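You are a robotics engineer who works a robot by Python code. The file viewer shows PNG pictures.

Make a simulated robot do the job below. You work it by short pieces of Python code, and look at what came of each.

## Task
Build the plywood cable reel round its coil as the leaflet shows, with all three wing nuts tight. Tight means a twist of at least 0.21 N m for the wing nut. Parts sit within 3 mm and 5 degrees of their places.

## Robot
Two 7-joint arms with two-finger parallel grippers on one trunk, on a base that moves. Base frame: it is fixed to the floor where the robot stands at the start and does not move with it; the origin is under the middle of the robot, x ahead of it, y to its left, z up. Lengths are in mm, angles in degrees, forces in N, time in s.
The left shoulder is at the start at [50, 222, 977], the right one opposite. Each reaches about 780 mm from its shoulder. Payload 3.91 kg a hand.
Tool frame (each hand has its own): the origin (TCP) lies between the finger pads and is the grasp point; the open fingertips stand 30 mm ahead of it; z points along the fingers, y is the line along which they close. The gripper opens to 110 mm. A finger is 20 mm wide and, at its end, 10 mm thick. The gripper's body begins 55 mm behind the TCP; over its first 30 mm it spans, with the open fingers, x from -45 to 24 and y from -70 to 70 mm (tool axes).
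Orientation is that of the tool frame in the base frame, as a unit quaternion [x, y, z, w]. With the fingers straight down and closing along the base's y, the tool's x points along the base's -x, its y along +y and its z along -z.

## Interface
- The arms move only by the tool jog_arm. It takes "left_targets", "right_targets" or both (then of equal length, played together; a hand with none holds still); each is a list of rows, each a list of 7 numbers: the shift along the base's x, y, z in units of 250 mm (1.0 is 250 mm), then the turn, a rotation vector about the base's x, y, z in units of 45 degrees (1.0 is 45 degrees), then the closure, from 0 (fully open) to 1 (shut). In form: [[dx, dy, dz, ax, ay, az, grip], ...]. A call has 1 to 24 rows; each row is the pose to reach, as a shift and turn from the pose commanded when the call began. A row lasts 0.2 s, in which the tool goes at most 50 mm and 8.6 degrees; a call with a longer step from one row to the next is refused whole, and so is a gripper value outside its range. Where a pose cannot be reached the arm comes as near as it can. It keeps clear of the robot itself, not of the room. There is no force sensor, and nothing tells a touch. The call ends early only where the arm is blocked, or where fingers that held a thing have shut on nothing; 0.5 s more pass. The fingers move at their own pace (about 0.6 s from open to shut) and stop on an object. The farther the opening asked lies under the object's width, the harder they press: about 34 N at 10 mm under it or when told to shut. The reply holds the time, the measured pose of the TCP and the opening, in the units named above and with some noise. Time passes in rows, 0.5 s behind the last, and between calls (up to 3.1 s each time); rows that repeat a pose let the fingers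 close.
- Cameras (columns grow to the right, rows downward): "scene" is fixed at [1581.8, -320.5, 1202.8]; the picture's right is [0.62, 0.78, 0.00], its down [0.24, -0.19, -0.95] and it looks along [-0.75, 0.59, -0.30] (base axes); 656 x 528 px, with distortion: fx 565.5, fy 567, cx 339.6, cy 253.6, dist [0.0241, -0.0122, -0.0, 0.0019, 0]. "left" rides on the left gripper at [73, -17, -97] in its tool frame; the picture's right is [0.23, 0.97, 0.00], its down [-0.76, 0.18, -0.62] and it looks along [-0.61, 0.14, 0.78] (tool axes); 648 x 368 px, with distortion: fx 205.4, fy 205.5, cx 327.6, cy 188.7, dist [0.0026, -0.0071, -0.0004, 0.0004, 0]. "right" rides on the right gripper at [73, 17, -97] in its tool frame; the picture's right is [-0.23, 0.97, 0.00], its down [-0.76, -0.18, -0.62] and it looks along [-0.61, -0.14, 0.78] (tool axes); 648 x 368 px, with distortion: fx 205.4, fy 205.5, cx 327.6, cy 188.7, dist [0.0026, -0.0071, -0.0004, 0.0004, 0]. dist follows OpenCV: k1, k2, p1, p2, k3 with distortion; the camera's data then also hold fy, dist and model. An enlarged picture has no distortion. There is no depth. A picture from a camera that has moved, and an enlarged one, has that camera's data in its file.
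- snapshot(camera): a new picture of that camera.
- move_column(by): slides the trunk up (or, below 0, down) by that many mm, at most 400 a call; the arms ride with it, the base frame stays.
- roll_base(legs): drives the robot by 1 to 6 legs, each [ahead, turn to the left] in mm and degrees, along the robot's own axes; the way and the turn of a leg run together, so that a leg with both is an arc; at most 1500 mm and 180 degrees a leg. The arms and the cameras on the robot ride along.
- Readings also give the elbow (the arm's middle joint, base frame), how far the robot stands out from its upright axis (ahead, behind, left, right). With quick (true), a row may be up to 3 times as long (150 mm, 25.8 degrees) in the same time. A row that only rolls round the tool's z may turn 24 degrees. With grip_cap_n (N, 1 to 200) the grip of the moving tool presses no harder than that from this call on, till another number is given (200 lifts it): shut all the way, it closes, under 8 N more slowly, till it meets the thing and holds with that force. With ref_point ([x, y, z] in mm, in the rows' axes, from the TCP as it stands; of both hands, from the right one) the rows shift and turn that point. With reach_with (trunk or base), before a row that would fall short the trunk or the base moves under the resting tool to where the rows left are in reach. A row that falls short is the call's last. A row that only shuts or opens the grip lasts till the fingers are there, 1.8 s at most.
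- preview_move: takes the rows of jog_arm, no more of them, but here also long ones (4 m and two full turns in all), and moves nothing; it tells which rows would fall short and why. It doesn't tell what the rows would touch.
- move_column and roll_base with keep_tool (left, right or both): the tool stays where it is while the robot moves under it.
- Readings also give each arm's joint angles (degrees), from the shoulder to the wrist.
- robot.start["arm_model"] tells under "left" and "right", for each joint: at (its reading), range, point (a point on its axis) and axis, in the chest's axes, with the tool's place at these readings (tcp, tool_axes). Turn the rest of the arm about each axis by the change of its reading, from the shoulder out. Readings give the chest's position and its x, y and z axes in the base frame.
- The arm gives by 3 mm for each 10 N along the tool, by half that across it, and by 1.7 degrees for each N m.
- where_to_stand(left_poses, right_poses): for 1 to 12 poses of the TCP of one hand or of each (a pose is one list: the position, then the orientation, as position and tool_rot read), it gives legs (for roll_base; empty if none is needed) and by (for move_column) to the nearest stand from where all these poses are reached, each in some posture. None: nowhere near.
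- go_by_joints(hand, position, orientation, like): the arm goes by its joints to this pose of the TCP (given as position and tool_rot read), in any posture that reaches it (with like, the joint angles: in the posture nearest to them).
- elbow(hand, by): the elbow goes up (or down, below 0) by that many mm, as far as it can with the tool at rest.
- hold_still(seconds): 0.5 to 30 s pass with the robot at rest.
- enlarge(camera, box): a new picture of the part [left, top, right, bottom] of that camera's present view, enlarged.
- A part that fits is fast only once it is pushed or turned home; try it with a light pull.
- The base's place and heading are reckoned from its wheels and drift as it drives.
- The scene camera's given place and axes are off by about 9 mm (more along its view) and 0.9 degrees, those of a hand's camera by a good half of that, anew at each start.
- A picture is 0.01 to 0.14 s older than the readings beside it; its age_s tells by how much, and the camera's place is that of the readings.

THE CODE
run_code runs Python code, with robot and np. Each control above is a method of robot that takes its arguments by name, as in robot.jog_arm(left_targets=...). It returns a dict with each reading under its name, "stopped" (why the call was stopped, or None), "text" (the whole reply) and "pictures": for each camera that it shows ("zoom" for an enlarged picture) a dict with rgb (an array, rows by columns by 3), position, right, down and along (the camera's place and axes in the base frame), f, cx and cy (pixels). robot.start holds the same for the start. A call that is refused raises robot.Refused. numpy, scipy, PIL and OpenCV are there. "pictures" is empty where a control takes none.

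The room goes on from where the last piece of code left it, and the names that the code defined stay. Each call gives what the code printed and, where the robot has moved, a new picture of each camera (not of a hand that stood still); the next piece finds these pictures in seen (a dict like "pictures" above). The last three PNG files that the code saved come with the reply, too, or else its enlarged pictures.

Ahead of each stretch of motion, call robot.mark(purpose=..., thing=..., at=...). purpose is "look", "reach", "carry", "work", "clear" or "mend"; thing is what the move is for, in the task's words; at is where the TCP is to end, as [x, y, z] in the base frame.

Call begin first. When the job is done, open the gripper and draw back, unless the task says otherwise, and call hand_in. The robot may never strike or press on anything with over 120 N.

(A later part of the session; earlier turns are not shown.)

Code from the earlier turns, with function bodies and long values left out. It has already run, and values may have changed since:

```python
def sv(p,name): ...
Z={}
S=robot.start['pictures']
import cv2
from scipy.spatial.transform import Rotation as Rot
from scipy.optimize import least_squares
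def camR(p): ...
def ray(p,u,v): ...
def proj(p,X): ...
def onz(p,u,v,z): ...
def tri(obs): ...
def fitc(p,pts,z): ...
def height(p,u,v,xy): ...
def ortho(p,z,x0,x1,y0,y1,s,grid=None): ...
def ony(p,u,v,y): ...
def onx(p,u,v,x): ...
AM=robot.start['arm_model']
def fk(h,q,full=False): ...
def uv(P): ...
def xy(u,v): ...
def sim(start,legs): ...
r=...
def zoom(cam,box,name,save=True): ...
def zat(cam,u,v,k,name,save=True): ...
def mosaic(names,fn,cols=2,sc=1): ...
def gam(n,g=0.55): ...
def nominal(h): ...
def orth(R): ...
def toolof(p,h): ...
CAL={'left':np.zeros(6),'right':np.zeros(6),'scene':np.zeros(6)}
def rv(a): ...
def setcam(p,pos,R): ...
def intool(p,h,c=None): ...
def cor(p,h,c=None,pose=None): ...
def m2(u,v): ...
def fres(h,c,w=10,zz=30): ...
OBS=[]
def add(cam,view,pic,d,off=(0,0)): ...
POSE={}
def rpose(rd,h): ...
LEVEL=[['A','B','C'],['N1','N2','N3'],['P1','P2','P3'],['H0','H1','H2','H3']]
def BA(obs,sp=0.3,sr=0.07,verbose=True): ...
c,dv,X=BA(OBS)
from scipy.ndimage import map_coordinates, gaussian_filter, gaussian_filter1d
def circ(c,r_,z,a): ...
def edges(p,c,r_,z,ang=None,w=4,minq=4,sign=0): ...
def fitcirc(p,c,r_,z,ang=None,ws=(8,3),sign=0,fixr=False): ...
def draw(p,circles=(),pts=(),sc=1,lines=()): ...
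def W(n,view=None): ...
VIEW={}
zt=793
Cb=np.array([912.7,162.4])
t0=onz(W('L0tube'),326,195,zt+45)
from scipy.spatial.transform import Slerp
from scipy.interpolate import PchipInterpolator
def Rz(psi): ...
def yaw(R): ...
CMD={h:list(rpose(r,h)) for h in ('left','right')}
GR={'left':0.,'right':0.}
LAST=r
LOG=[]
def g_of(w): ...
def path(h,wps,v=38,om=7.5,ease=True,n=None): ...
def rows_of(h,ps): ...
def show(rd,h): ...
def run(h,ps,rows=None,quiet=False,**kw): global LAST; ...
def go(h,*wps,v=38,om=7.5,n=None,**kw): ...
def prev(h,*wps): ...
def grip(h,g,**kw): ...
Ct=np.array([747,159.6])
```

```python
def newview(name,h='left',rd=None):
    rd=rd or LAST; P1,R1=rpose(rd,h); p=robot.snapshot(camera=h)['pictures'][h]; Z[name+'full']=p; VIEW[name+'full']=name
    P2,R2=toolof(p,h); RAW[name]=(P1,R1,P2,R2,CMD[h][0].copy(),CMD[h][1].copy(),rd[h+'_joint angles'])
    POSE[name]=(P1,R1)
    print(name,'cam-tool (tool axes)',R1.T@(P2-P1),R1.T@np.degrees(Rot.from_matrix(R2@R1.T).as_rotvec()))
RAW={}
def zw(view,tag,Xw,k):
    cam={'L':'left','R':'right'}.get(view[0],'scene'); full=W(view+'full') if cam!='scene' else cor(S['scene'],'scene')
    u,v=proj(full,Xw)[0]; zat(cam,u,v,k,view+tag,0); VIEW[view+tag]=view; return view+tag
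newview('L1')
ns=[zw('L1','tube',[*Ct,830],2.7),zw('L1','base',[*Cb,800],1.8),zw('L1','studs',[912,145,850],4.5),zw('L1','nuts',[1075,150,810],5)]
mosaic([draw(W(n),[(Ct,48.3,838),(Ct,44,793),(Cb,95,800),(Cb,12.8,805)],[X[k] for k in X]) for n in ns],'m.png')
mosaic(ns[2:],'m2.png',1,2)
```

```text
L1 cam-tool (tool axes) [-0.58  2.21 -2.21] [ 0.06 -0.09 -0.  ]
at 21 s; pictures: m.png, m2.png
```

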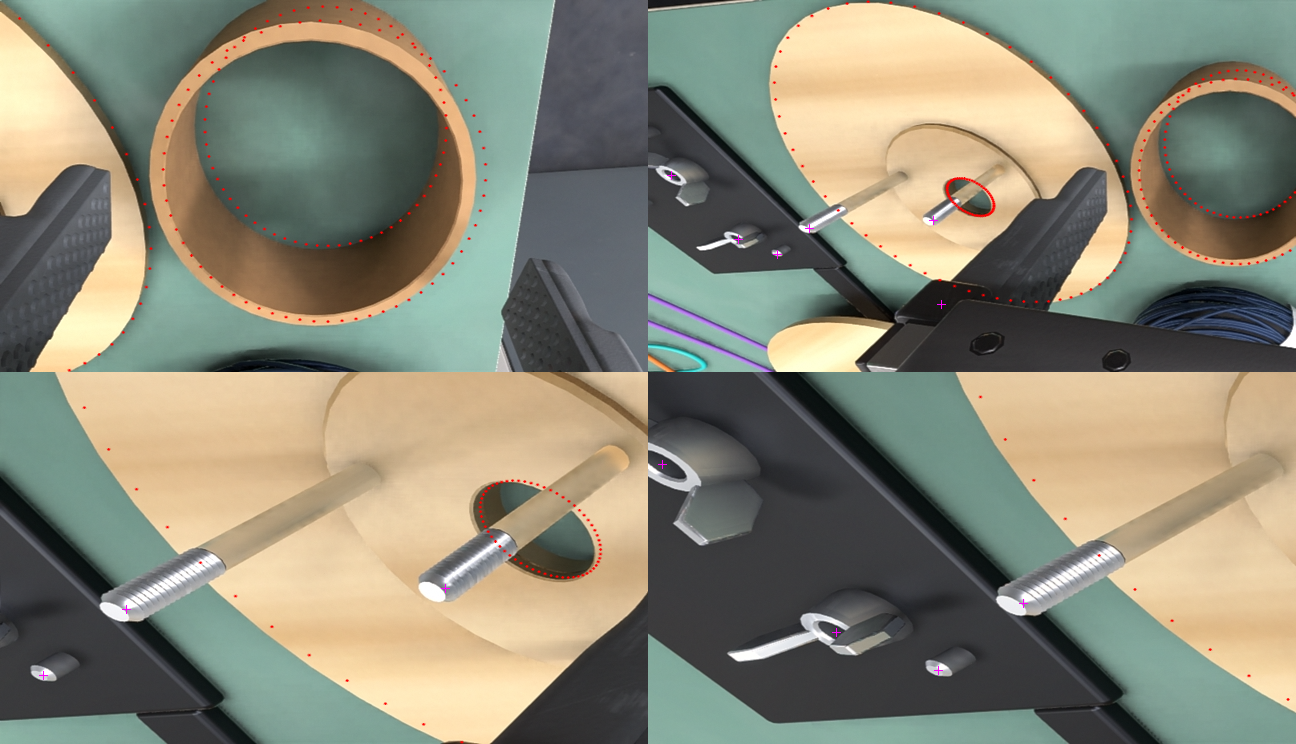

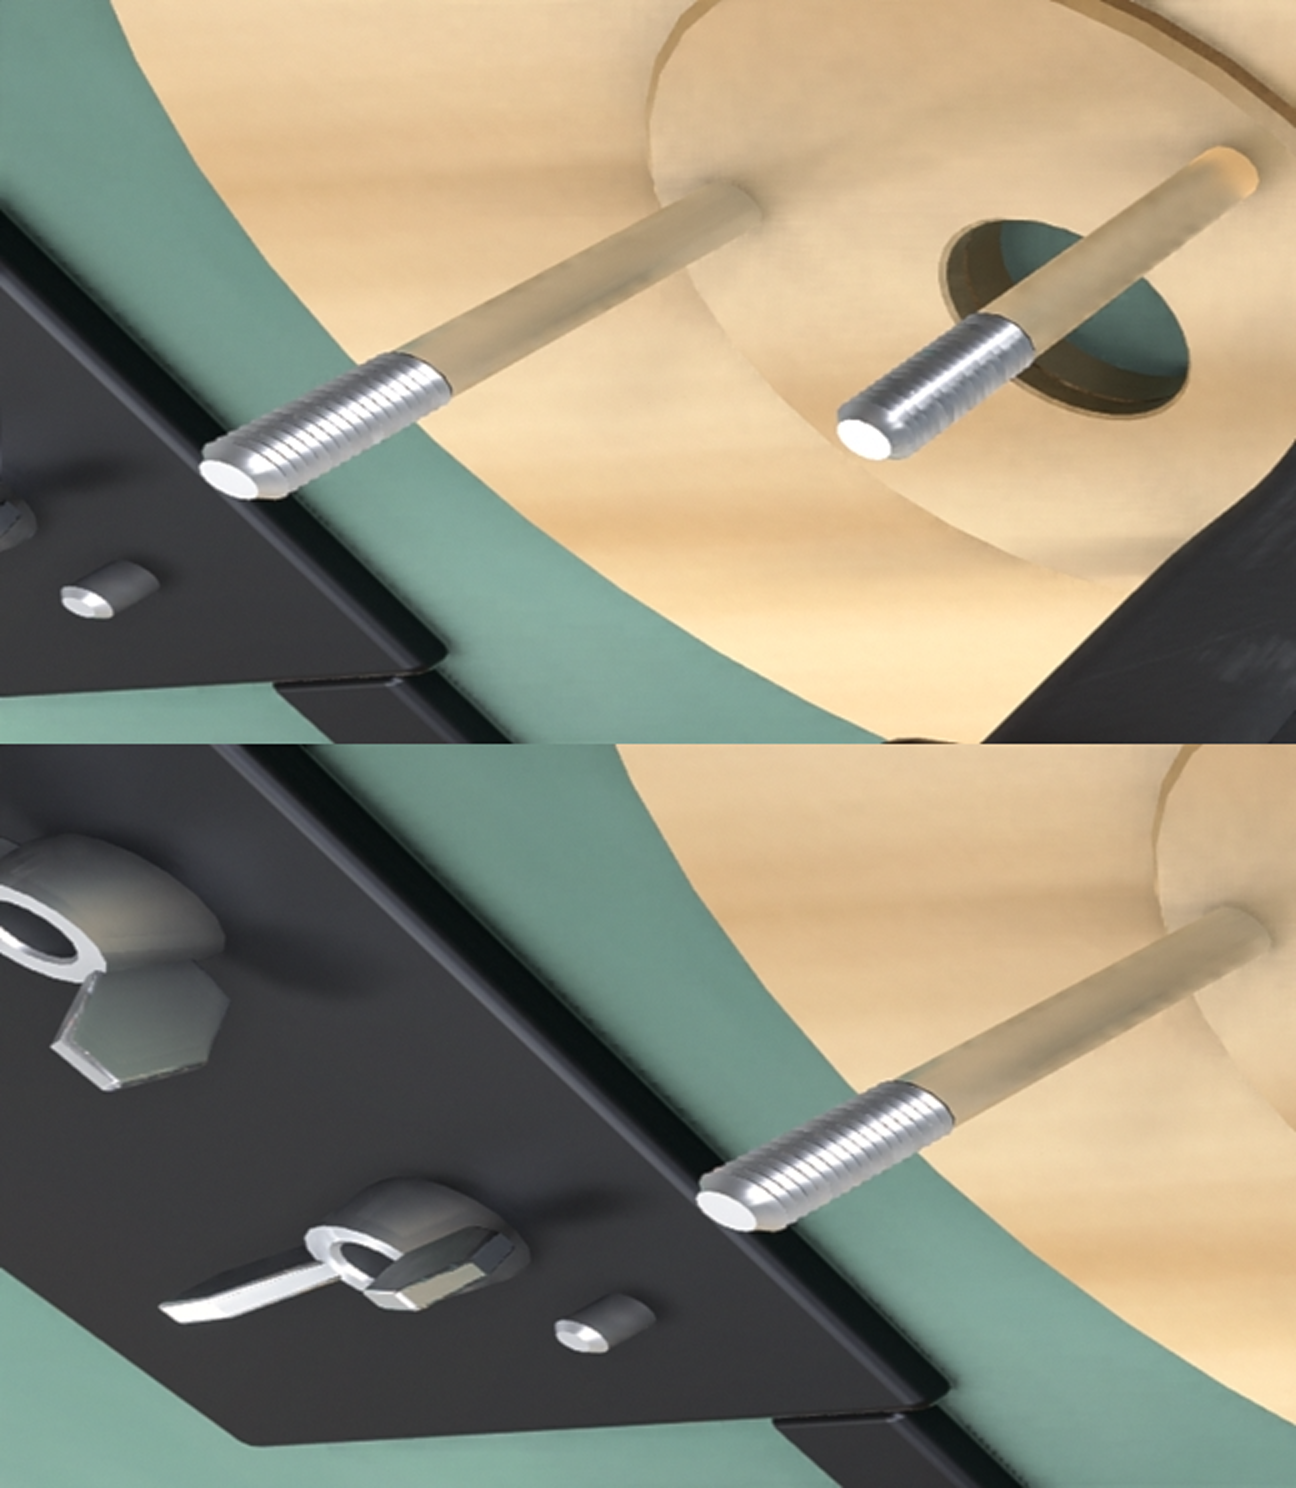

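```python
add('left','L1','L1studs',{'B':m2(229,479),'A':m2(864,438)})
add('left','L1','L1nuts',{'N3':m2(362,1263),'P3':m2(577,1338)})
CIR={'tubeO':np.array([750.5,162,838,48.3]),'tubeI':np.array([750.5,162,838,44.]),'tubeB':np.array([750.5,162,793,44.]),'base':np.array([915,164,800,95.]),'top':np.array([1064.5,326.3,830,95.])}
COBS=[]
def addc(pic,name,ang=None,ws=(8,3,2),init=None,sign=0):
    c=CIR[name] if init is None else init; p=W(pic); c2,r2,n,m=fitcirc(p,c[:2],c[3],c[2],ang,ws,sign); e=edges(p,c2,r2,c[2],ang,2,sign=sign)
    P_=np.array([onz(p,u,v,c[2])[:2] for u,v in e]); ok=np.abs(np.linalg.norm(P_-c2,axis=1)-r2)<max(4*m,0.1)
    cam={'L':'left','R':'right'}.get(pic[0],'scene'); COBS.append((cam,VIEW.get(pic,pic[:2]) if cam!='scene' else 'S',pic,name,e[ok])); print(pic,name,c2,r2,ok.sum(),m)
addc('L0tube','tubeO',init=[746.5,159.7,838,48.57],ws=(2,2)); addc('L0tube','tubeI',init=[746.5,159.7,838,44.26],ws=(2,2)); addc('L0tube','tubeB',np.arange(90,215,5),init=[746.5,159.7,793,44.26])
pl=W('L1tube')
i1=fitc(pl,[(150,165),(312,21),(476,180),(320,325)],838); i2=fitc(pl,[(166,165),(312,41),(462,180),(320,313)],838); print(i1,i2)
addc('L1tube','tubeO',init=[*i1[0],838,i1[1]],ws=(4,2)); addc('L1tube','tubeI',init=[*i2[0],838,i2[1]],ws=(4,2)); addc('L1tube','tubeB',np.arange(5,165,5),init=[*i2[0],793,i2[1]])
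addc('L0base','base',init=[912.5,163.2,800,95.7]); addc('R0base','base',init=[913.2,161.6,800,95.3]); addc('L1base','base',np.arange(175,415,5))
addc('R0top','top')
ps_=W('corner'); i3=fitc(ps_,[(273,161),(310,196),(400,207),(500,193),(558,148),(520,113),(430,102),(330,117)],838); addc('corner','tubeO',init=[*i3[0],838,i3[1]],ws=(2.5,2,2))
i3=fitc(W('base'),[(26,315),(100,401),(200,434),(300,443),(420,434),(540,392),(612,310),(330,177),(150,204),(500,207)],800); addc('base','base',init=[*i3[0],800,i3[1]],ws=(4,2))
i3=fitc(W('top'),[(36,205),(100,286),(200,332),(380,355),(500,343),(623,255),(560,170),(440,124),(270,104),(130,123)],830); addc('top','top',init=[*i3[0],830,i3[1]],ws=(5,3,2))
CONC=[['tubeO','tubeI','tubeB']]
def BA2(obs,cobs,extra=None,sp=0.5,sr=0.08,verbose=True,fw=0.7):
    pts=sorted({o[3] for o in obs}); cn=sorted({o[3] for o in cobs}); views=sorted({o[1] for o in list(obs)+list(cobs) if o[0]!='scene'})
    X0=[X[k] if k in X else tri([(W(o[2]),o[4],o[5]) for o in obs if o[3]==k])[0] for k in pts]
    x0=np.r_[CAL['left'],CAL['right'],CAL['scene'],np.zeros(6*len(views)),np.ravel(X0),np.ravel([CIR[k] for k in cn])]; a0=18+6*len(views); a1=a0+3*len(pts)
    def un(x): return {'left':x[:6],'right':x[6:12],'scene':x[12:18]},{v:x[18+6*i:24+6*i] for i,v in enumerate(views)},dict(zip(pts,x[a0:a1].reshape(-1,3))),dict(zip(cn,x[a1:].reshape(-1,4)))
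    def f(x,rep=False):
        c,dv,X_,C_=un(x); out=[]; cache={}
        def cm(cam,v,pic):
            if pic not in cache: cache[pic]=cor(Z[pic],cam,c[cam],None if cam=='scene' else (POSE[v][0]+dv[v][:3],rv(dv[v][3:])@POSE[v][1]))
            return cache[pic]
        for cam,v,pic,k,a,b in obs: out.append((proj(cm(cam,v,pic),X_[k])[0]-(a,b))/0.7)
        for cam,v,pic,k,e in cobs:
            p=cm(cam,v,pic); cc=C_[k]; d=np.c_[(e[:,0]-p['cx'])/p['f'],(e[:,1]-p['cy'])/p['f'],np.ones(len(e))]@camR(p).T
            Q=p['position']+d*((cc[2]-p['position'][2])/d[:,2])[:,None]; an=np.degrees(np.arctan2(Q[:,1]-cc[1],Q[:,0]-cc[0]))
            a=proj(p,circ(cc,cc[3],cc[2],an)); t=proj(p,circ(cc,cc[3],cc[2],an+.2))-a; t/=np.linalg.norm(t,axis=1)[:,None]
            rr=(e-a)[:,0]*t[:,1]-(e-a)[:,1]*t[:,0]; out.append(rr/1.5)
            if rep and np.sqrt(np.mean(rr**2))>0.5: print('  circle rms',pic,k,np.sqrt(np.mean(rr**2)).round(2))
        for h in ('left','right'): out+=[fres(h,c[h],9.72)/fw,c[h][:3]/4,c[h][3:]/0.4]
        out+=[c['scene'][:3]/30,c['scene'][3:]/[1,1,3]]
        for v in views: out+=[dv[v][:3]/sp,dv[v][3:]/sr]
        for g in LEVEL:
            z=np.array([X_[k][2] if k in X_ else C_[k][2] for k in g if k in X_ or k in C_])
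            if len(z): out.append((z-z.mean())/0.1)
        for g in CONC:
            z=np.array([X_[k][:2] if k in X_ else C_[k][:2] for k in g if k in X_ or k in C_])
            if len(z): out.append(((z-z.mean(0))/0.1).ravel())
        if extra: out.append(extra(X_,C_))
        return np.concatenate(out)
    s=least_squares(f,x0); c,dv,X_,C_=un(s.x)
    cs,_,Xs,Cs=un(np.sqrt(np.diag(np.linalg.pinv(s.jac.T@s.jac))))
    if verbose:
        for k in c: print(k,c[k],cs[k])
        for k in dv: print(k,dv[k])
        for k in X_: print(k,X_[k],Xs[k])
        for k in C_: print(k,C_[k],Cs[k])
        e=s.fun[:2*len(obs)]*0.7; print('rms',np.sqrt(np.mean(e**2)).round(2),'max',np.abs(e).max().round(2),obs[np.abs(e).argmax()//2][:4],'cost',round(s.cost,1)); f(s.x,True)
    return c,dv,X_,C_
LEVEL=[['A','B','C'],['N1','N2','N3'],['P1','P2','P3'],['H0','H1','H2','H3','top'],['tubeO','tubeI']]
CONC.append(['H0','top'])
ex=lambda X_,C_:((X_['A']+X_['B']+X_['C'])[:2]/3-C_['base'][:2])/0.1
c,dv,X1,C1=BA2(OBS,COBS,ex)
```

```text
L0tube tubeO [746.5  159.77] 48.57 72 0.04
L0tube tubeI [746.55 159.64] 44.26 70 0.05
L0tube tubeB [746.25 159.89] 44.13 25 0.05
(array([750.36, 160.21]), np.float64(49.05), array([-0.06,  0.07, -0.06,  0.05])) (array([750.07, 159.71]), np.float64(44.32), array([ 0.23, -0.28,  0.24, -0.19]))
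L1tube tubeO [750.58 160.26] 49.03 71 0.04
L1tube tubeI [750.39 159.96] 44.59 66 0.06
L1tube tubeB [750.36 160.2 ] 44.53 31 0.04
L0base base [912.54 163.17] 95.74 72 0.07
R0base base [913.25 161.58] 95.34 44 0.06
L1base base [915.62 162.99] 95.44 43 0.09
R0top top [1064.53  326.28] 95.16 66 0.07
corner tubeO [743.02 161.7 ] 48.37 72 0.13
base base [910.5  164.09] 95.53 69 0.18
top top [1063.83  327.04] 95.28 71 0.21
left [ 2.83  1.96 -0.44  0.03 -0.22  0.24] [0.16 0.22 0.17 0.06 0.08 0.06]
right [ 5.68 -2.71 -6.19 -0.19 -0.23 -0.38] [0.21 0.25 0.2  0.07 0.09 0.07]
scene [ 3.99 26.97  6.43 -0.69  0.12  2.85] [1.24 1.18 0.8  0.05 0.04 0.07]
L0 [ 0.48 -0.13 -1.05 -0.03 -0.02  0.03]
L1 [-0.46 -0.14  0.4  -0.02 -0.03  0.03]
R0 [-0.02  0.26  0.65  0.03  0.06 -0.11]
A [884.11 146.45 863.28] [0.39 0.45 0.62]
B [942.9  143.55 863.3 ] [0.4  0.46 0.62]
C [915.99 195.89 863.26] [0.42 0.51 0.63]
H0 [1065.18  326.45  830.3 ] [0.52 0.68 0.73]
H1 [1044.24  299.64  830.28] [0.51 0.66 0.73]
H2 [1052.35  358.32  830.27] [0.55 0.74 0.73]
H3 [1099.07  321.82  830.27] [0.57 0.73 0.73]
N1 [1068.86  125.84  811.37] [0.48 0.56 0.73]
N2 [1107.62  120.43  811.44] [0.51 0.58 0.73]
N3 [1077.98  168.99  811.46] [0.48 0.57 0.72]
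P1 [1063.69  103.9   809.17] [0.48 0.55 0.73]
P2 [1120.71  141.17  809.2 ] [0.52 0.6  0.73]
P3 [1067.64  183.98  809.05] [0.47 0.57 0.72]
base [914.26 162.   802.38  95.03] [0.4  0.48 0.7  0.14]
top [1065.2   326.46  830.34   95.13] [0.51 0.68 0.72 0.16]
tubeB [749.84 158.47 797.2   43.7 ] [0.44 0.47 1.17 0.41]
tubeI [749.79 158.41 841.32  43.79] [0.43 0.45 0.65 0.09]
tubeO [749.87 158.52 841.45  48.05] [0.43 0.45 0.65 0.09]
rms 0.41 max 1.12 ('right', 'R0', 'R0base', 'A') cost 40.6
at 21 s; pictures: none, as the robot has not moved
```

```python
CAL.update(c); X.update(X1); CIR.update(C1)
CMD['left'][0]=CMD['left'][0]+[0,0.3,-0.7]
Ct=CIR['tubeO'][:2].copy(); Cb=CIR['base'][:2].copy()
go('left',([*Ct,878],),([*Ct,846],),v=18)
rd=grip('left',1.0,grip_cap_n=18)
newview('L2'); n=zw('L2','tube',[*Ct,835],1.8)
print(fitcirc(W(n),Ct,48.05,841.4,np.arange(170,330,4)),fitcirc(W(n),Ct,43.8,841.4,np.arange(170,330,4)))
mosaic([draw(W(n),[(Ct,48.05,841.4),(Ct,43.8,796)],sc=2)],'m.png',1)
```

```text
left t 22.7 stopped None pos [749.8 158.6 846. ] err [-0.07  0.08  0.  ] rot err [ 0.07 -0.09  0.21] yaw 70.2 w 109.8 
   q [-54.2, 112.8, 18.0, 111.5, 89.2, -49.5, 19.6] elbow [625.5, -24.8, 1220.7] chest [1109.3, -211.9, 1166.6] {"left joints allow a turn about the tool's z of": [190.0, -150.0]}
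left t 23.6 stopped None pos [751.  158.4 846.2] err [ 1.13 -0.12  0.2 ] rot err [ 0.07 -0.09  0.21] yaw 70.2 w 94.4 
   q [-54.0, 112.7, 17.9, 111.6, 89.2, -49.6, 19.7] elbow [625.7, -25.2, 1220.3] chest [1109.3, -211.9, 1166.6] {"left joints allow a turn about the tool's z of": [190.0, -150.0]}
L2 cam-tool (tool axes) [-0.1   1.48 -0.41] [ 0.05 -0.17  0.06]
(array([751.04, 158.8 ]), 48.43, 40, 0.05) (array([750.79, 158.7 ]), 44.2, 40, 0.03)
at 24 s; pictures: scene, left, m.png
```

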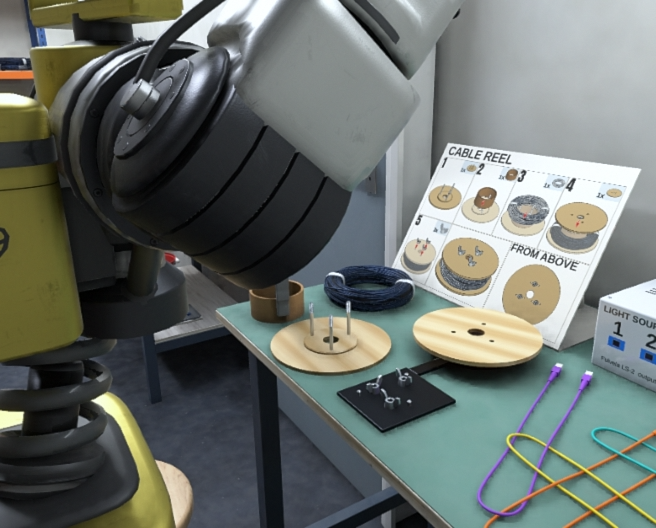

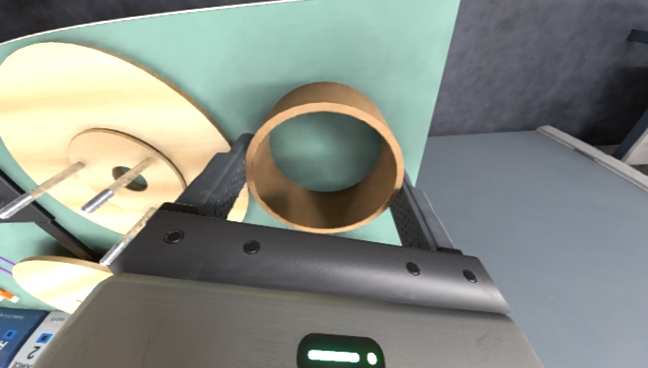

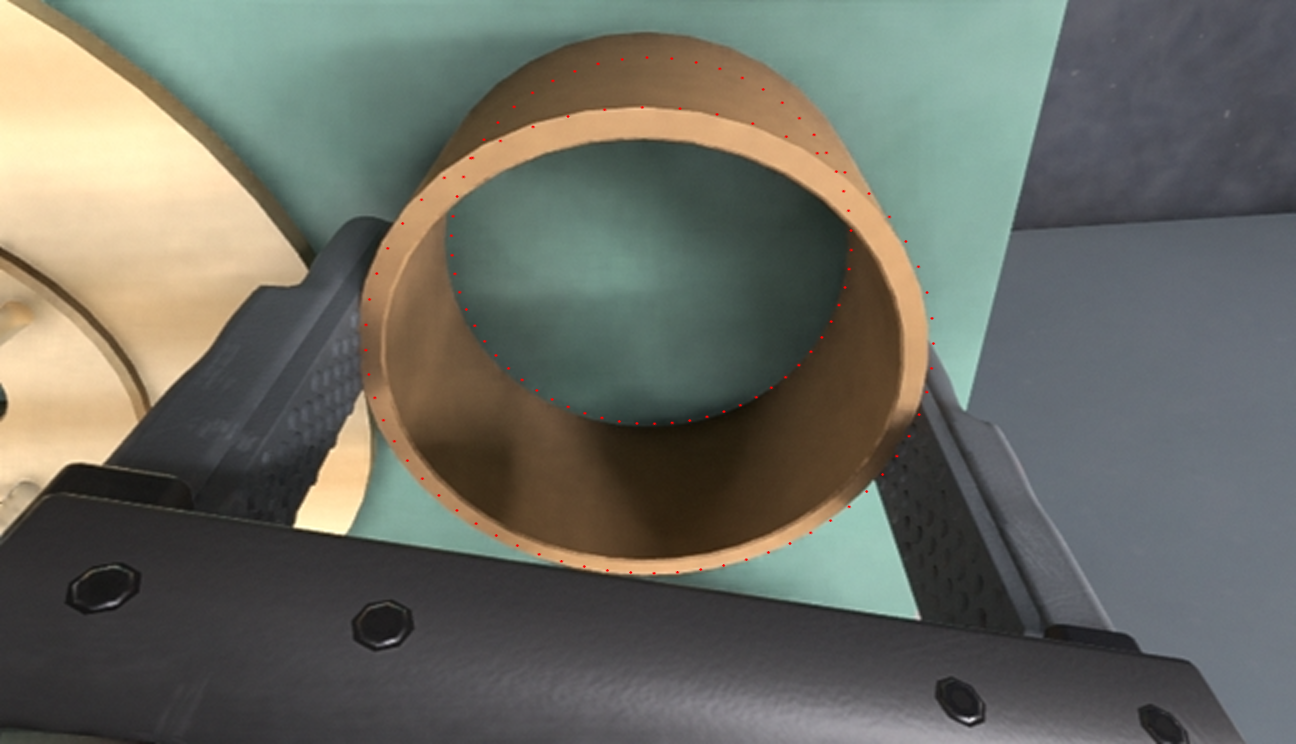

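```python
robot.mark(purpose='carry',thing='core tube',at=[914,162,852])
go('left',([Ct[0]+2,Ct[1],895],),([Ct[0]+55,Ct[1]+1,934],),([Cb[0]-14,Cb[1],932],),([*Cb,917],),([*Cb,866],),v=22)
newview('L3'); n=zw('L3','base',[*Cb,815],1.6); n2=zw('L3','in',[*Cb,830],3.2)
p=W(n)
zz=POSE['L3'][0][2]-4.6
print('tube',fitcirc(p,Cb,48.05,zz,np.arange(170,330,4)),'base',fitcirc(p,Cb,95,802.4,np.arange(170,330,4)),'hole',fitcirc(W(n2),Cb,13,807))
zat('scene',331,325,5,'s1',0)
mosaic([draw(p,[(Cb,48.05,zz),(Cb,95,802.4)]),draw(W(n2),[(Cb,13,807)],[X[k] for k in 'ABC']),'s1'],'m.png',2)
```

```text
left t 27.1 stopped None pos [913.5 163.1 865.2] err [-0.76  1.1  -0.8 ] rot err [ 0.07 -0.09  0.21] yaw 70.2 w 94.4 
   q [-63.6, 140.8, 32.1, 119.2, 90.2, -45.4, 52.9] elbow [724.2, 80.3, 1257.4] chest [1108.5, -212.2, 1167.6] {"left joints allow a turn about the tool's z of": [220.0, -120.0]}
L3 cam-tool (tool axes) [ 0.84  0.6  -2.07] [ 0.08 -0.07  0.08]
tube (array([913.53, 163.39]), 48.35, 40, 0.06) base (array([913.05, 162.8 ]), 94.84, 20, 0.05) hole (array([912.96, 162.29]), 12.8, 72, 0.03)
at 27 s; pictures: scene, left, m.png
```

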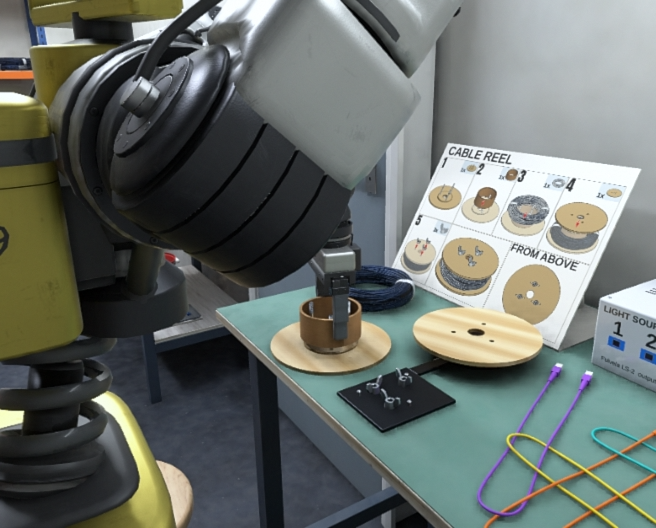

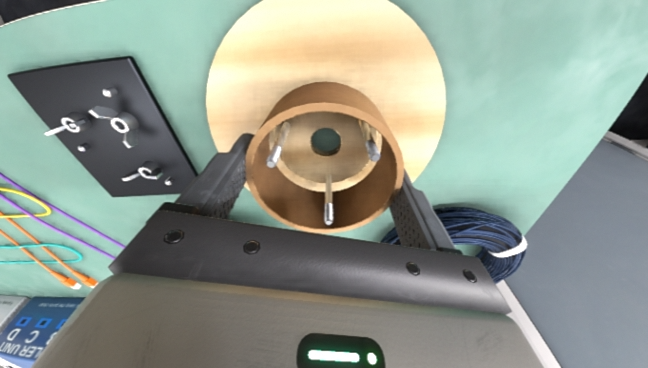

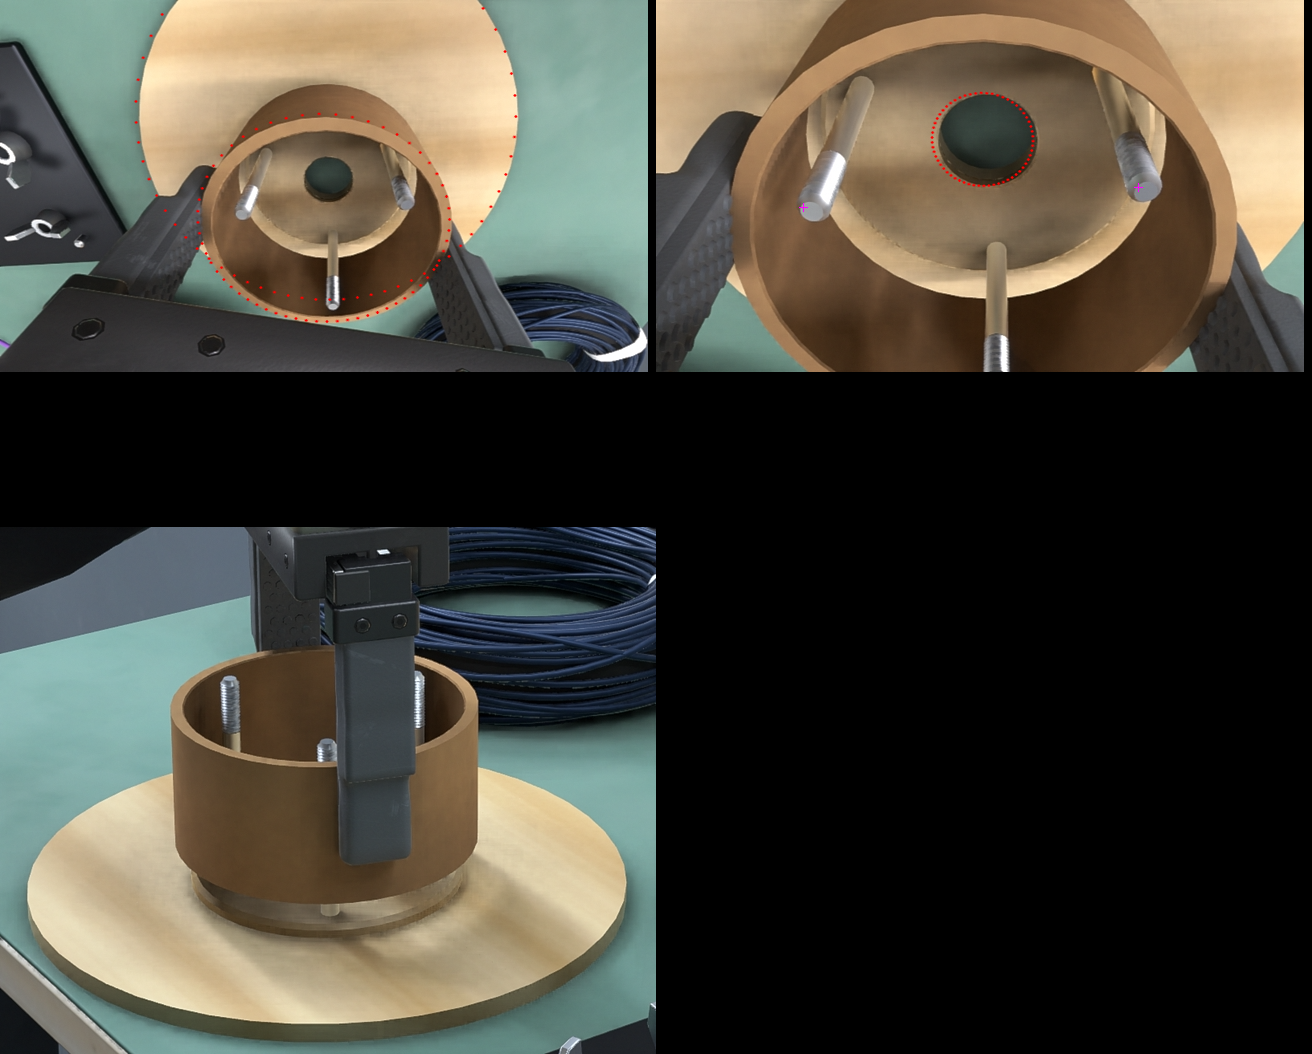

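```python
ns=[zw('L3',k,X[k],6) for k in 'ABC']+[zw('L3','n12',(X['N1']+X['N2'])/2,5),zw('L3','n3',X['N3'],6)]
mosaic(ns,'m0.png',2)
Pt=Cb+[-0.5,-0.8]
go('left',([*Pt,860],),([*Pt,850.8],),v=4)
newview('L4'); n=zw('L4','base',[*Cb,815],1.6); n2=zw('L4','in',[*Cb,825],3.2)
zat('scene',331,335,5,'s1',0)
mosaic([draw(W('s1'),[(Cb,48.05,802.4),(Cb,48.05,848),(Cb,95,802.4)]),n2],'m.png',2)
```

```text
left t 28.5 stopped None pos [913.9 161.7 852.7] err [0.14 0.5  1.9 ] rot err [ 0.13 -0.19  0.05] yaw 70.0 w 94.4 
   q [-65.9, 141.6, 31.6, 118.1, 88.1, -43.8, 54.2] elbow [725.5, 85.2, 1248.4] chest [1108.6, -212.3, 1167.7] {"left joints allow a turn about the tool's z of": [220.0, -110.0]}
L4 cam-tool (tool axes) [0.91 0.96 0.5 ] [-0.02 -0.07 -0.05]
at 29 s; pictures: scene, left, m0.png, m.png
```

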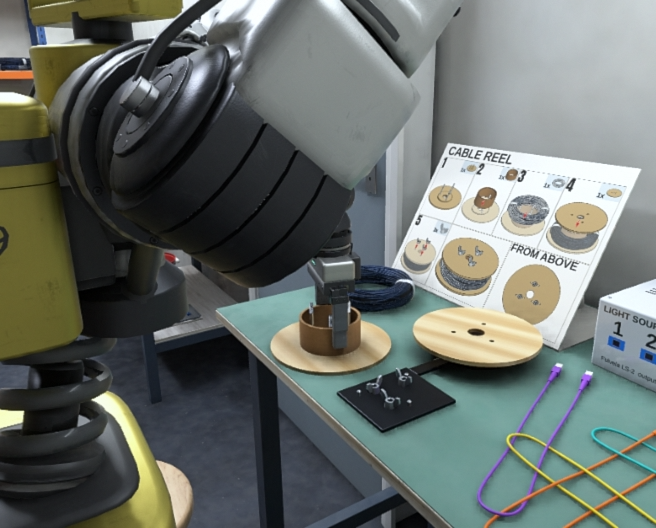

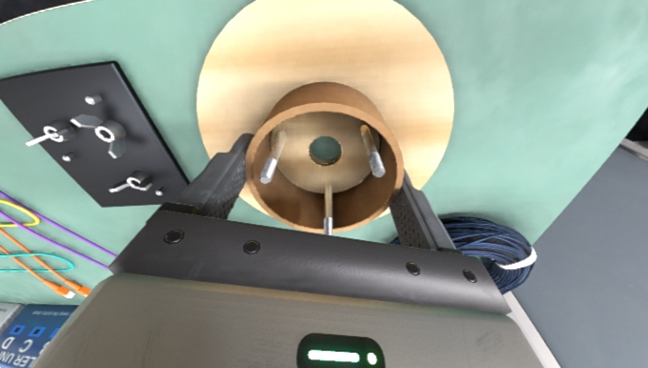

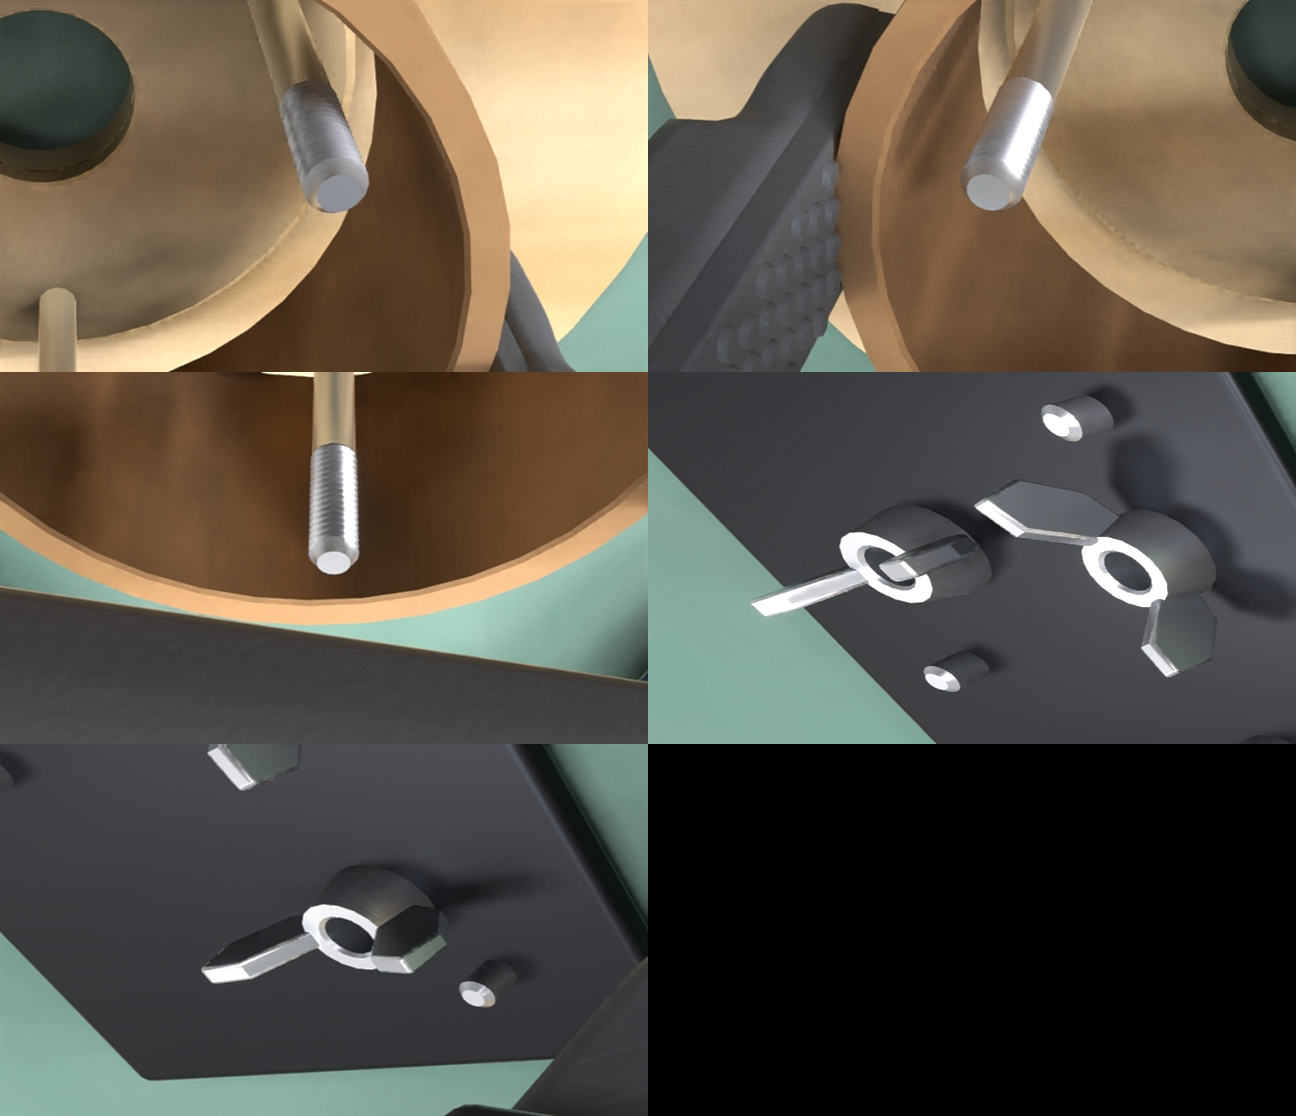

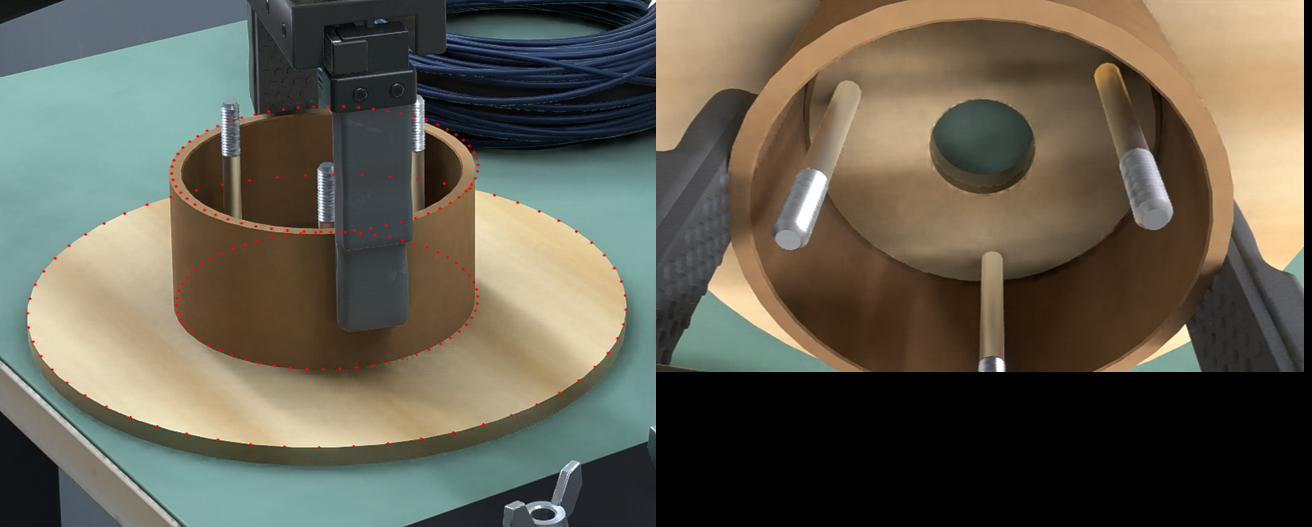

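```python
add('left','L3','L3A',{'A':(335,194)}); add('left','L3','L3B',{'B':(988,192)},(648,0)); add('left','L3','L3C',{'C':(334,563)},(0,372))
add('left','L3','L3n12',{'N1':(1125,571),'N2':(886,567),'P1':(1056,424),'P2':(937,679)},(648,372))
add('left','L3','L3n3',{'N3':(346,937),'P3':(473,997)},(0,744))
addc('L3base','base',np.r_[np.arange(130,230,3),np.arange(280,365,3)],init=[913.05,162.8,802.4,94.84],ws=(3,2))
c,dv,X1,C1=BA2(OBS,COBS,ex); CAL.update(c); X.update(X1); CIR.update(C1)
DV=dv
def Wd(n):
    v=VIEW.get(n,n[:2]); cam={'L':'left','R':'right'}.get(n[0],'scene')
    if v in DV: return cor(Z[n],cam,pose=(POSE[v][0]+DV[v][:3],rv(DV[v][3:])@POSE[v][1]))
    return W(n)
def coil_edges(n,c0,z0,angs):
    p=Wd(n); im=gaussian_filter(np.asarray(p['rgb']).astype(float),(1,1,0)); g=(im[...,1]-im[...,2])/(im.sum(2)+30)
    out=[]
    for a in angs:
        for r0,r1 in ((76,100),(60,36)):
            rr=np.linspace(r0,r1,120); q=proj(p,np.c_[c0[0]+rr*np.cos(np.radians(a)),c0[1]+rr*np.sin(np.radians(a)),np.full(120,z0)])
            if q.min()<1 or q[:,0].max()>646 or q[:,1].max()>370: continue
            pr=map_coordinates(im[...,1],[q[:,1],q[:,0]],order=1); gg=map_coordinates(g,[q[:,1],q[:,0]],order=1)
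            ok=(gg>0.005)&(pr>50)
            if ok.any() and not ok[0] and pr.max()<200: out.append(q[ok.argmax()])
    return p,np.array(out)
def tor_res(p,e,x):
    d=np.c_[(e[:,0]-p['cx'])/p['f'],(e[:,1]-p['cy'])/p['f'],np.ones(len(e))]@camR(p).T; d/=np.linalg.norm(d,axis=1)[:,None]
    Q=circ(x[:2],x[3],x[2],np.arange(0,360,.5))-p['position']
    return np.sqrt(np.maximum((Q**2).sum(1)[None]-(d@Q.T)**2,0)).min(1)-x[4]
E=[coil_edges(n,(783,340),815,np.arange(0,360,4)) for n in ('L0coil','R0coil')]
E.append((Wd('coil'),np.array([(67,255),(90,180),(200,135),(330,120),(450,131),(540,163),(587,270),(560,335),(450,378),(330,390),(150,365),(90,315),(330,262),(330,228)],float)))
s=least_squares(lambda x:np.concatenate([tor_res(p,e,x) for p,e in E]),[783,340,815,69,19],loss='soft_l1',f_scale=0.5); print(s.x,np.median(np.abs(s.fun)),s.fun[-14:])
```

```text
L3base base [913.06 162.81] 94.84 45 0.06
left [ 2.87  1.87 -0.39  0.01 -0.24  0.21] [0.15 0.2  0.16 0.05 0.07 0.06]
right [ 5.78 -2.76 -6.11 -0.2  -0.27 -0.39] [0.2  0.25 0.19 0.07 0.09 0.07]
scene [ 4.07 27.37  6.38 -0.69  0.13  2.86] [1.08 1.03 0.76 0.05 0.04 0.07]
L0 [ 0.33  0.05 -1.09 -0.01 -0.01  0.04]
L1 [-0.86  0.23  0.41 -0.01 -0.01  0.05]
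L3 [ 0.71 -0.63  0.06 -0.03 -0.04 -0.01]
R0 [-0.17  0.35  0.62  0.04  0.07 -0.11]
A [883.79 146.97 863.16] [0.31 0.34 0.46]
B [942.47 144.07 863.16] [0.32 0.35 0.46]
C [915.43 196.58 863.15] [0.32 0.39 0.46]
H0 [1064.77  327.17  830.11] [0.43 0.55 0.55]
H1 [1043.82  300.34  830.09] [0.43 0.54 0.55]
H2 [1051.92  359.07  830.08] [0.46 0.6  0.55]
H3 [1098.69  322.53  830.09] [0.48 0.61 0.55]
N1 [1068.36  126.48  811.05] [0.38 0.42 0.53]
N2 [1107.21  121.09  811.15] [0.41 0.45 0.53]
N3 [1077.49  169.81  811.22] [0.38 0.44 0.53]
P1 [1063.43  104.49  809.03] [0.38 0.42 0.53]
P2 [1120.3   141.68  808.95] [0.42 0.47 0.53]
P3 [1067.43  184.58  808.89] [0.38 0.44 0.53]
base [913.84 162.57 802.2   95.08] [0.32 0.37 0.52 0.12]
top [1064.78  327.18  830.15   95.2 ] [0.42 0.55 0.54 0.14]
tubeB [749.41 158.93 797.12  43.73] [0.37 0.39 1.07 0.41]
tubeI [749.36 158.85 841.25  43.81] [0.36 0.37 0.49 0.08]
tubeO [749.46 158.97 841.37  48.08] [0.36 0.37 0.49 0.08]
rms 0.49 max 1.77 ('left', 'L1', 'L1nuts', 'N3') cost 56.8
[784.56 341.32 812.82  69.02  20.03] 0.7397104328508544 [-1.72  1.31 -0.71  0.07  0.77  1.31 -2.01  1.88  0.14  0.08  2.24 -0.6   0.12 -1.72]
at 29 s; pictures: none, as the robot has not moved
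```

```python
Cb=CIR['base'][:2].copy(); Cc=np.array([784.6,341.3])
def e_(a): return np.array([np.cos(np.radians(a)),np.sin(np.radians(a))])
Pc=Cc+69*e_(15)
robot.mark(purpose='clear',thing='core tube',at=[914,162,905])
grip('left',0.,grip_cap_n=200,quiet=True)
robot.mark(purpose='reach',thing='coil',at=[float(Pc[0]),float(Pc[1]),837])
p0=CMD['left'][0]
go('left',([p0[0],p0[1],892],None,0),([p0[0]-10,p0[1]+35,918],Rz(77),0.08),([Pc[0]+3,Pc[1]-12,902],Rz(104),g_of(64)),([*Pc,884],Rz(105)),v=24)
newview('L5'); n=zw('L5','coil',[*Cc,814],1.8)
zat('scene',345,305,4,'s1',0)
mosaic([draw(W(n),[(Cc,88,814),(Cc,50,814)]),'s1'],'m.png',2)
```

```text
left t 31.7 stopped None pos [862.7 316.5 910.2] err [ 11.45 -42.66  26.2 ] rot err [ 0.48  0.06 -7.3 ] yaw 97.7 w 71.0 
   q [-66.7, 146.5, 35.2, 80.7, 120.9, -55.5, 39.1] elbow [749.1, 99.4, 1257.8] chest [1108.4, -212.2, 1167.8] {'left hand out of reach, approached as far as the arm can': 'row 10 (row 10: joint 1, 2 at its end (1 is at the shoulder); short by 6.0 mm and 1.0 degrees)', "left joints allow a turn about the tool's z of": [210.0, -130.0]}
L5 cam-tool (tool axes) [-1.3   1.74 -0.69] [-0.01  0.24 -0.04]
at 32 s; pictures: scene, left, m.png
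```

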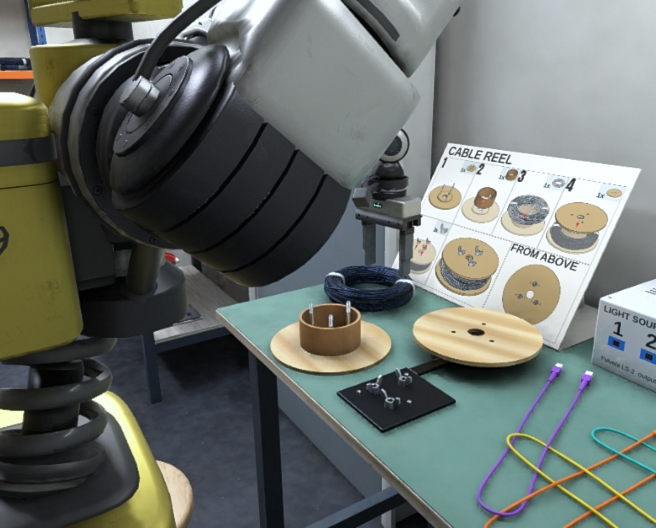

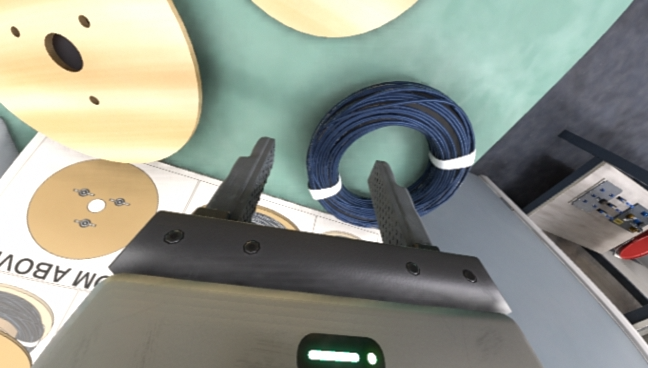

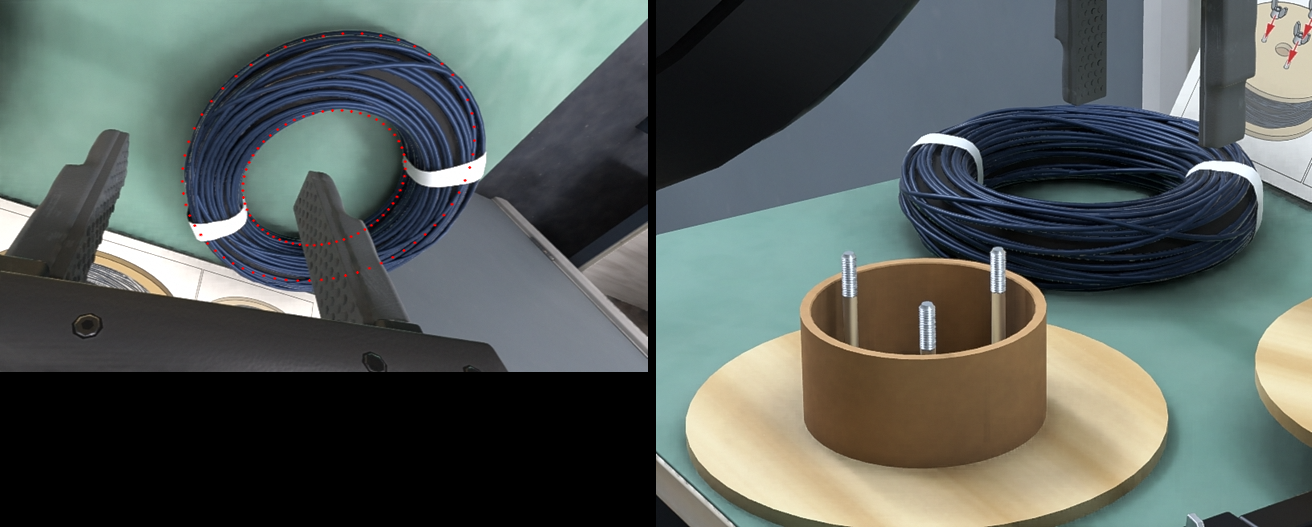

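```python
CMD['left']=list(rpose(LAST,'left')); GR['left']=g_of(71)
def chest(rd=None):
    rd=rd or LAST; return np.array(rd['chest position']),orth(np.array(rd['chest axes']).T)
def fkw(h,q,dz=0):
    c0,Rc=chest(); P_,R_,pts=fk(h,q,True); c0=c0+[0,0,dz]; return c0+Rc@P_,Rc@R_,c0+pts@Rc.T
for h,_,_,rd_ in LOG: 
    c0,Rc=chest(rd_); P_,R_=fk(h,rd_[h+'_joint angles']); print(c0+Rc@P_-rd_[h+'_position'],end=' ')
print()
RG=np.array(AM['left']['range'])
def ik(h,P_,R_,q0,dz=0,fix=None):
    def f(q):
        p,R,_=fkw(h,q,dz); return np.r_[p-P_,3*np.degrees(Rot.from_matrix(R@R_.T).as_rotvec()),(q[fix[0]]-fix[1]) if fix else 0,1e-3*(q-q0)]
    s=least_squares(f,q0,method='lm'); return s.x,np.linalg.norm(s.fun[:6])
def best(h,P_,R_,q0,dz,rng):
    o=[]
    q=np.array(q0,float)
    for q3 in rng:
        q1,e=ik(h,np.array(P_,float),R_,np.array(q0,float),dz,(2,q3))
        if e<0.5 and (q1[1]>90)==(q0[1]>90): o.append((min((q1-RG[:,0])[:6].min(),(RG[:,1]-q1)[:6].min()),q1))
    return max(o,key=lambda t:t[0]) if o else None
T={'coil':([*Pc,837],105),'place':([980,180,878],105),'top':([1064,276,853],0),'nut':([1107,121,833],0),'studB':([942,144,885],90),'studA':([884,147,885],90)}
for dz in (0,-100,-190,-260):
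    for k,(P_,ps) in T.items(): print(dz,k,best('left',P_,Rz(ps),[-50,140,35,90,120,-55,39],dz,range(0,70,6)))
for k,(P_,ps) in T.items(): print('other',k,best('left',P_,Rz(ps),[80,30,-100,90,90,-55,39],0,range(-120,-50,8)))
```

```text
[-0.33  0.58  0.66] [ 0.67  1.07 -0.31] [-0.53  0.93 -0.04] [ 0.79 -1.03  1.11] [-0.12  0.13 -0.26] [-0.96  0.48 -0.84] [-1.31  1.84 -0.48] 
0 coil (np.float64(-12.898207290883462), array([-78.9 , 158.86,  24.  ,  59.35, 142.22, -49.05,  29.32]))
0 place (np.float64(-3.4444710854752145), array([-68.04, 150.44,  42.  , 113.29,  95.65, -49.59,  91.85]))
0 top (np.float64(-19.417821466488306), array([-83.11, 166.42,  54.  ,  79.44, 104.84, -58.01, -27.14]))
0 nut (np.float64(-22.95265334234651), array([-88.95, 166.76,  60.  , 108.25,  80.93, -61.52,  10.48]))
0 studB (np.float64(3.5824195223689372), array([-62.42, 143.17,  36.  , 123.68,  90.09, -48.21,  79.62]))
0 studA (np.float64(9.770810412023167), array([-54.59, 137.23,  24.  , 124.03,  92.09, -43.75,  68.61]))
-100 coil (np.float64(-3.680526251931667), array([-68.39, 150.68,  36.  ,  66.7 , 128.47, -62.19,  36.7 ]))
-100 place (np.float64(4.50572962302715), array([-59.7 , 142.49,  54.  , 116.76, 105.31, -65.71,  86.8 ]))
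-100 top (np.float64(-13.652032679792), array([-76.71, 160.65,  66.  ,  84.61, 104.99, -72.28, -26.3 ]))
-100 nut (np.float64(-17.012586684868864), array([-74.66, 164.01,  66.  , 114.74,  95.93, -66.29,   7.82]))
-100 studB (np.float64(12.864313349661955), array([-52.17, 134.14,  48.  , 126.88, 104.05, -65.34,  71.8 ]))
-100 studA (np.float64(16.75593558809061), array([-47.44, 122.53,  42.  , 127.24, 101.65, -69.39,  61.79]))
-190 coil (np.float64(0.7054473473325515), array([-63.09, 146.29,  48.  ,  66.4 , 121.49, -77.  ,  39.14]))
-190 place (np.float64(7.947902462201057), array([-54.83, 139.05,  66.  , 113.92, 114.09, -80.51,  83.8 ]))
-190 top (np.float64(-14.059331228183652), array([-65.14, 161.06,  66.  ,  83.37, 115.56, -78.65, -29.72]))
-190 nut (np.float64(-17.01246386340887), array([-56.57, 164.01,  66.  , 114.73, 115.72, -66.18,  -0.24]))
-190 studB (np.float64(16.373838718822924), array([-45.92, 130.63,  60.  , 123.36, 115.99, -80.38,  67.74]))
-190 studA (np.float64(20.288135590535276), array([-40.96, 120.2 ,  54.  , 123.71, 113.37, -84.72,  58.69]))
-260 coil (np.float64(1.6397727741491224), array([-61.97, 145.36,  60.  ,  61.68, 116.09, -89.92,  39.39]))
-260 place (np.float64(5.84782491413057), array([-45.11, 141.15,  66.  , 107.93, 124.03, -86.65,  79.07]))
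-260 top (np.float64(-15.693996640211083), array([-57.27, 162.69,  66.  ,  78.49, 123.15, -84.94, -33.58]))
-260 nut (np.float64(-16.92313554815547), array([-44.56, 163.92,  66.  , 110.86, 129.86, -70.01,  -8.63]))
-260 studB (np.float64(15.349717137972391), array([-40.45, 131.65,  66.  , 116.71, 124.5 , -90.06,  64.86]))
-260 studA (np.float64(22.91426434457253), array([-30.79, 124.09,  54.  , 117.04, 123.62, -91.48,  54.76]))
other coil (np.float64(43.00000040850401), array([  81.25,   35.98, -104.  ,   59.36,   93.66,  -69.94,   42.05]))
other place (np.float64(30.6871173882069), array([ 78.4 ,  43.75, -96.  , 113.31,  76.59, -80.59,  89.56]))
other top (np.float64(42.13209306014237), array([  83.21,   19.76, -104.  ,   79.47,   86.49,  -72.87,  -25.53]))
other nut (np.float64(35.726557395114554), array([  76.08,   19.12, -104.  ,  108.27,   71.24,  -77.05,    6.38]))
other studB (np.float64(20.30461040522647), array([ 56.92,  52.42, -72.  , 123.7 ,  68.76, -93.32,  70.93]))
other studA (np.float64(19.95577938938702), array([ 43.36,  60.61, -56.  , 124.04,  67.9 , -94.75,  59.32]))
at 32 s; pictures: none, as the robot has not moved
```

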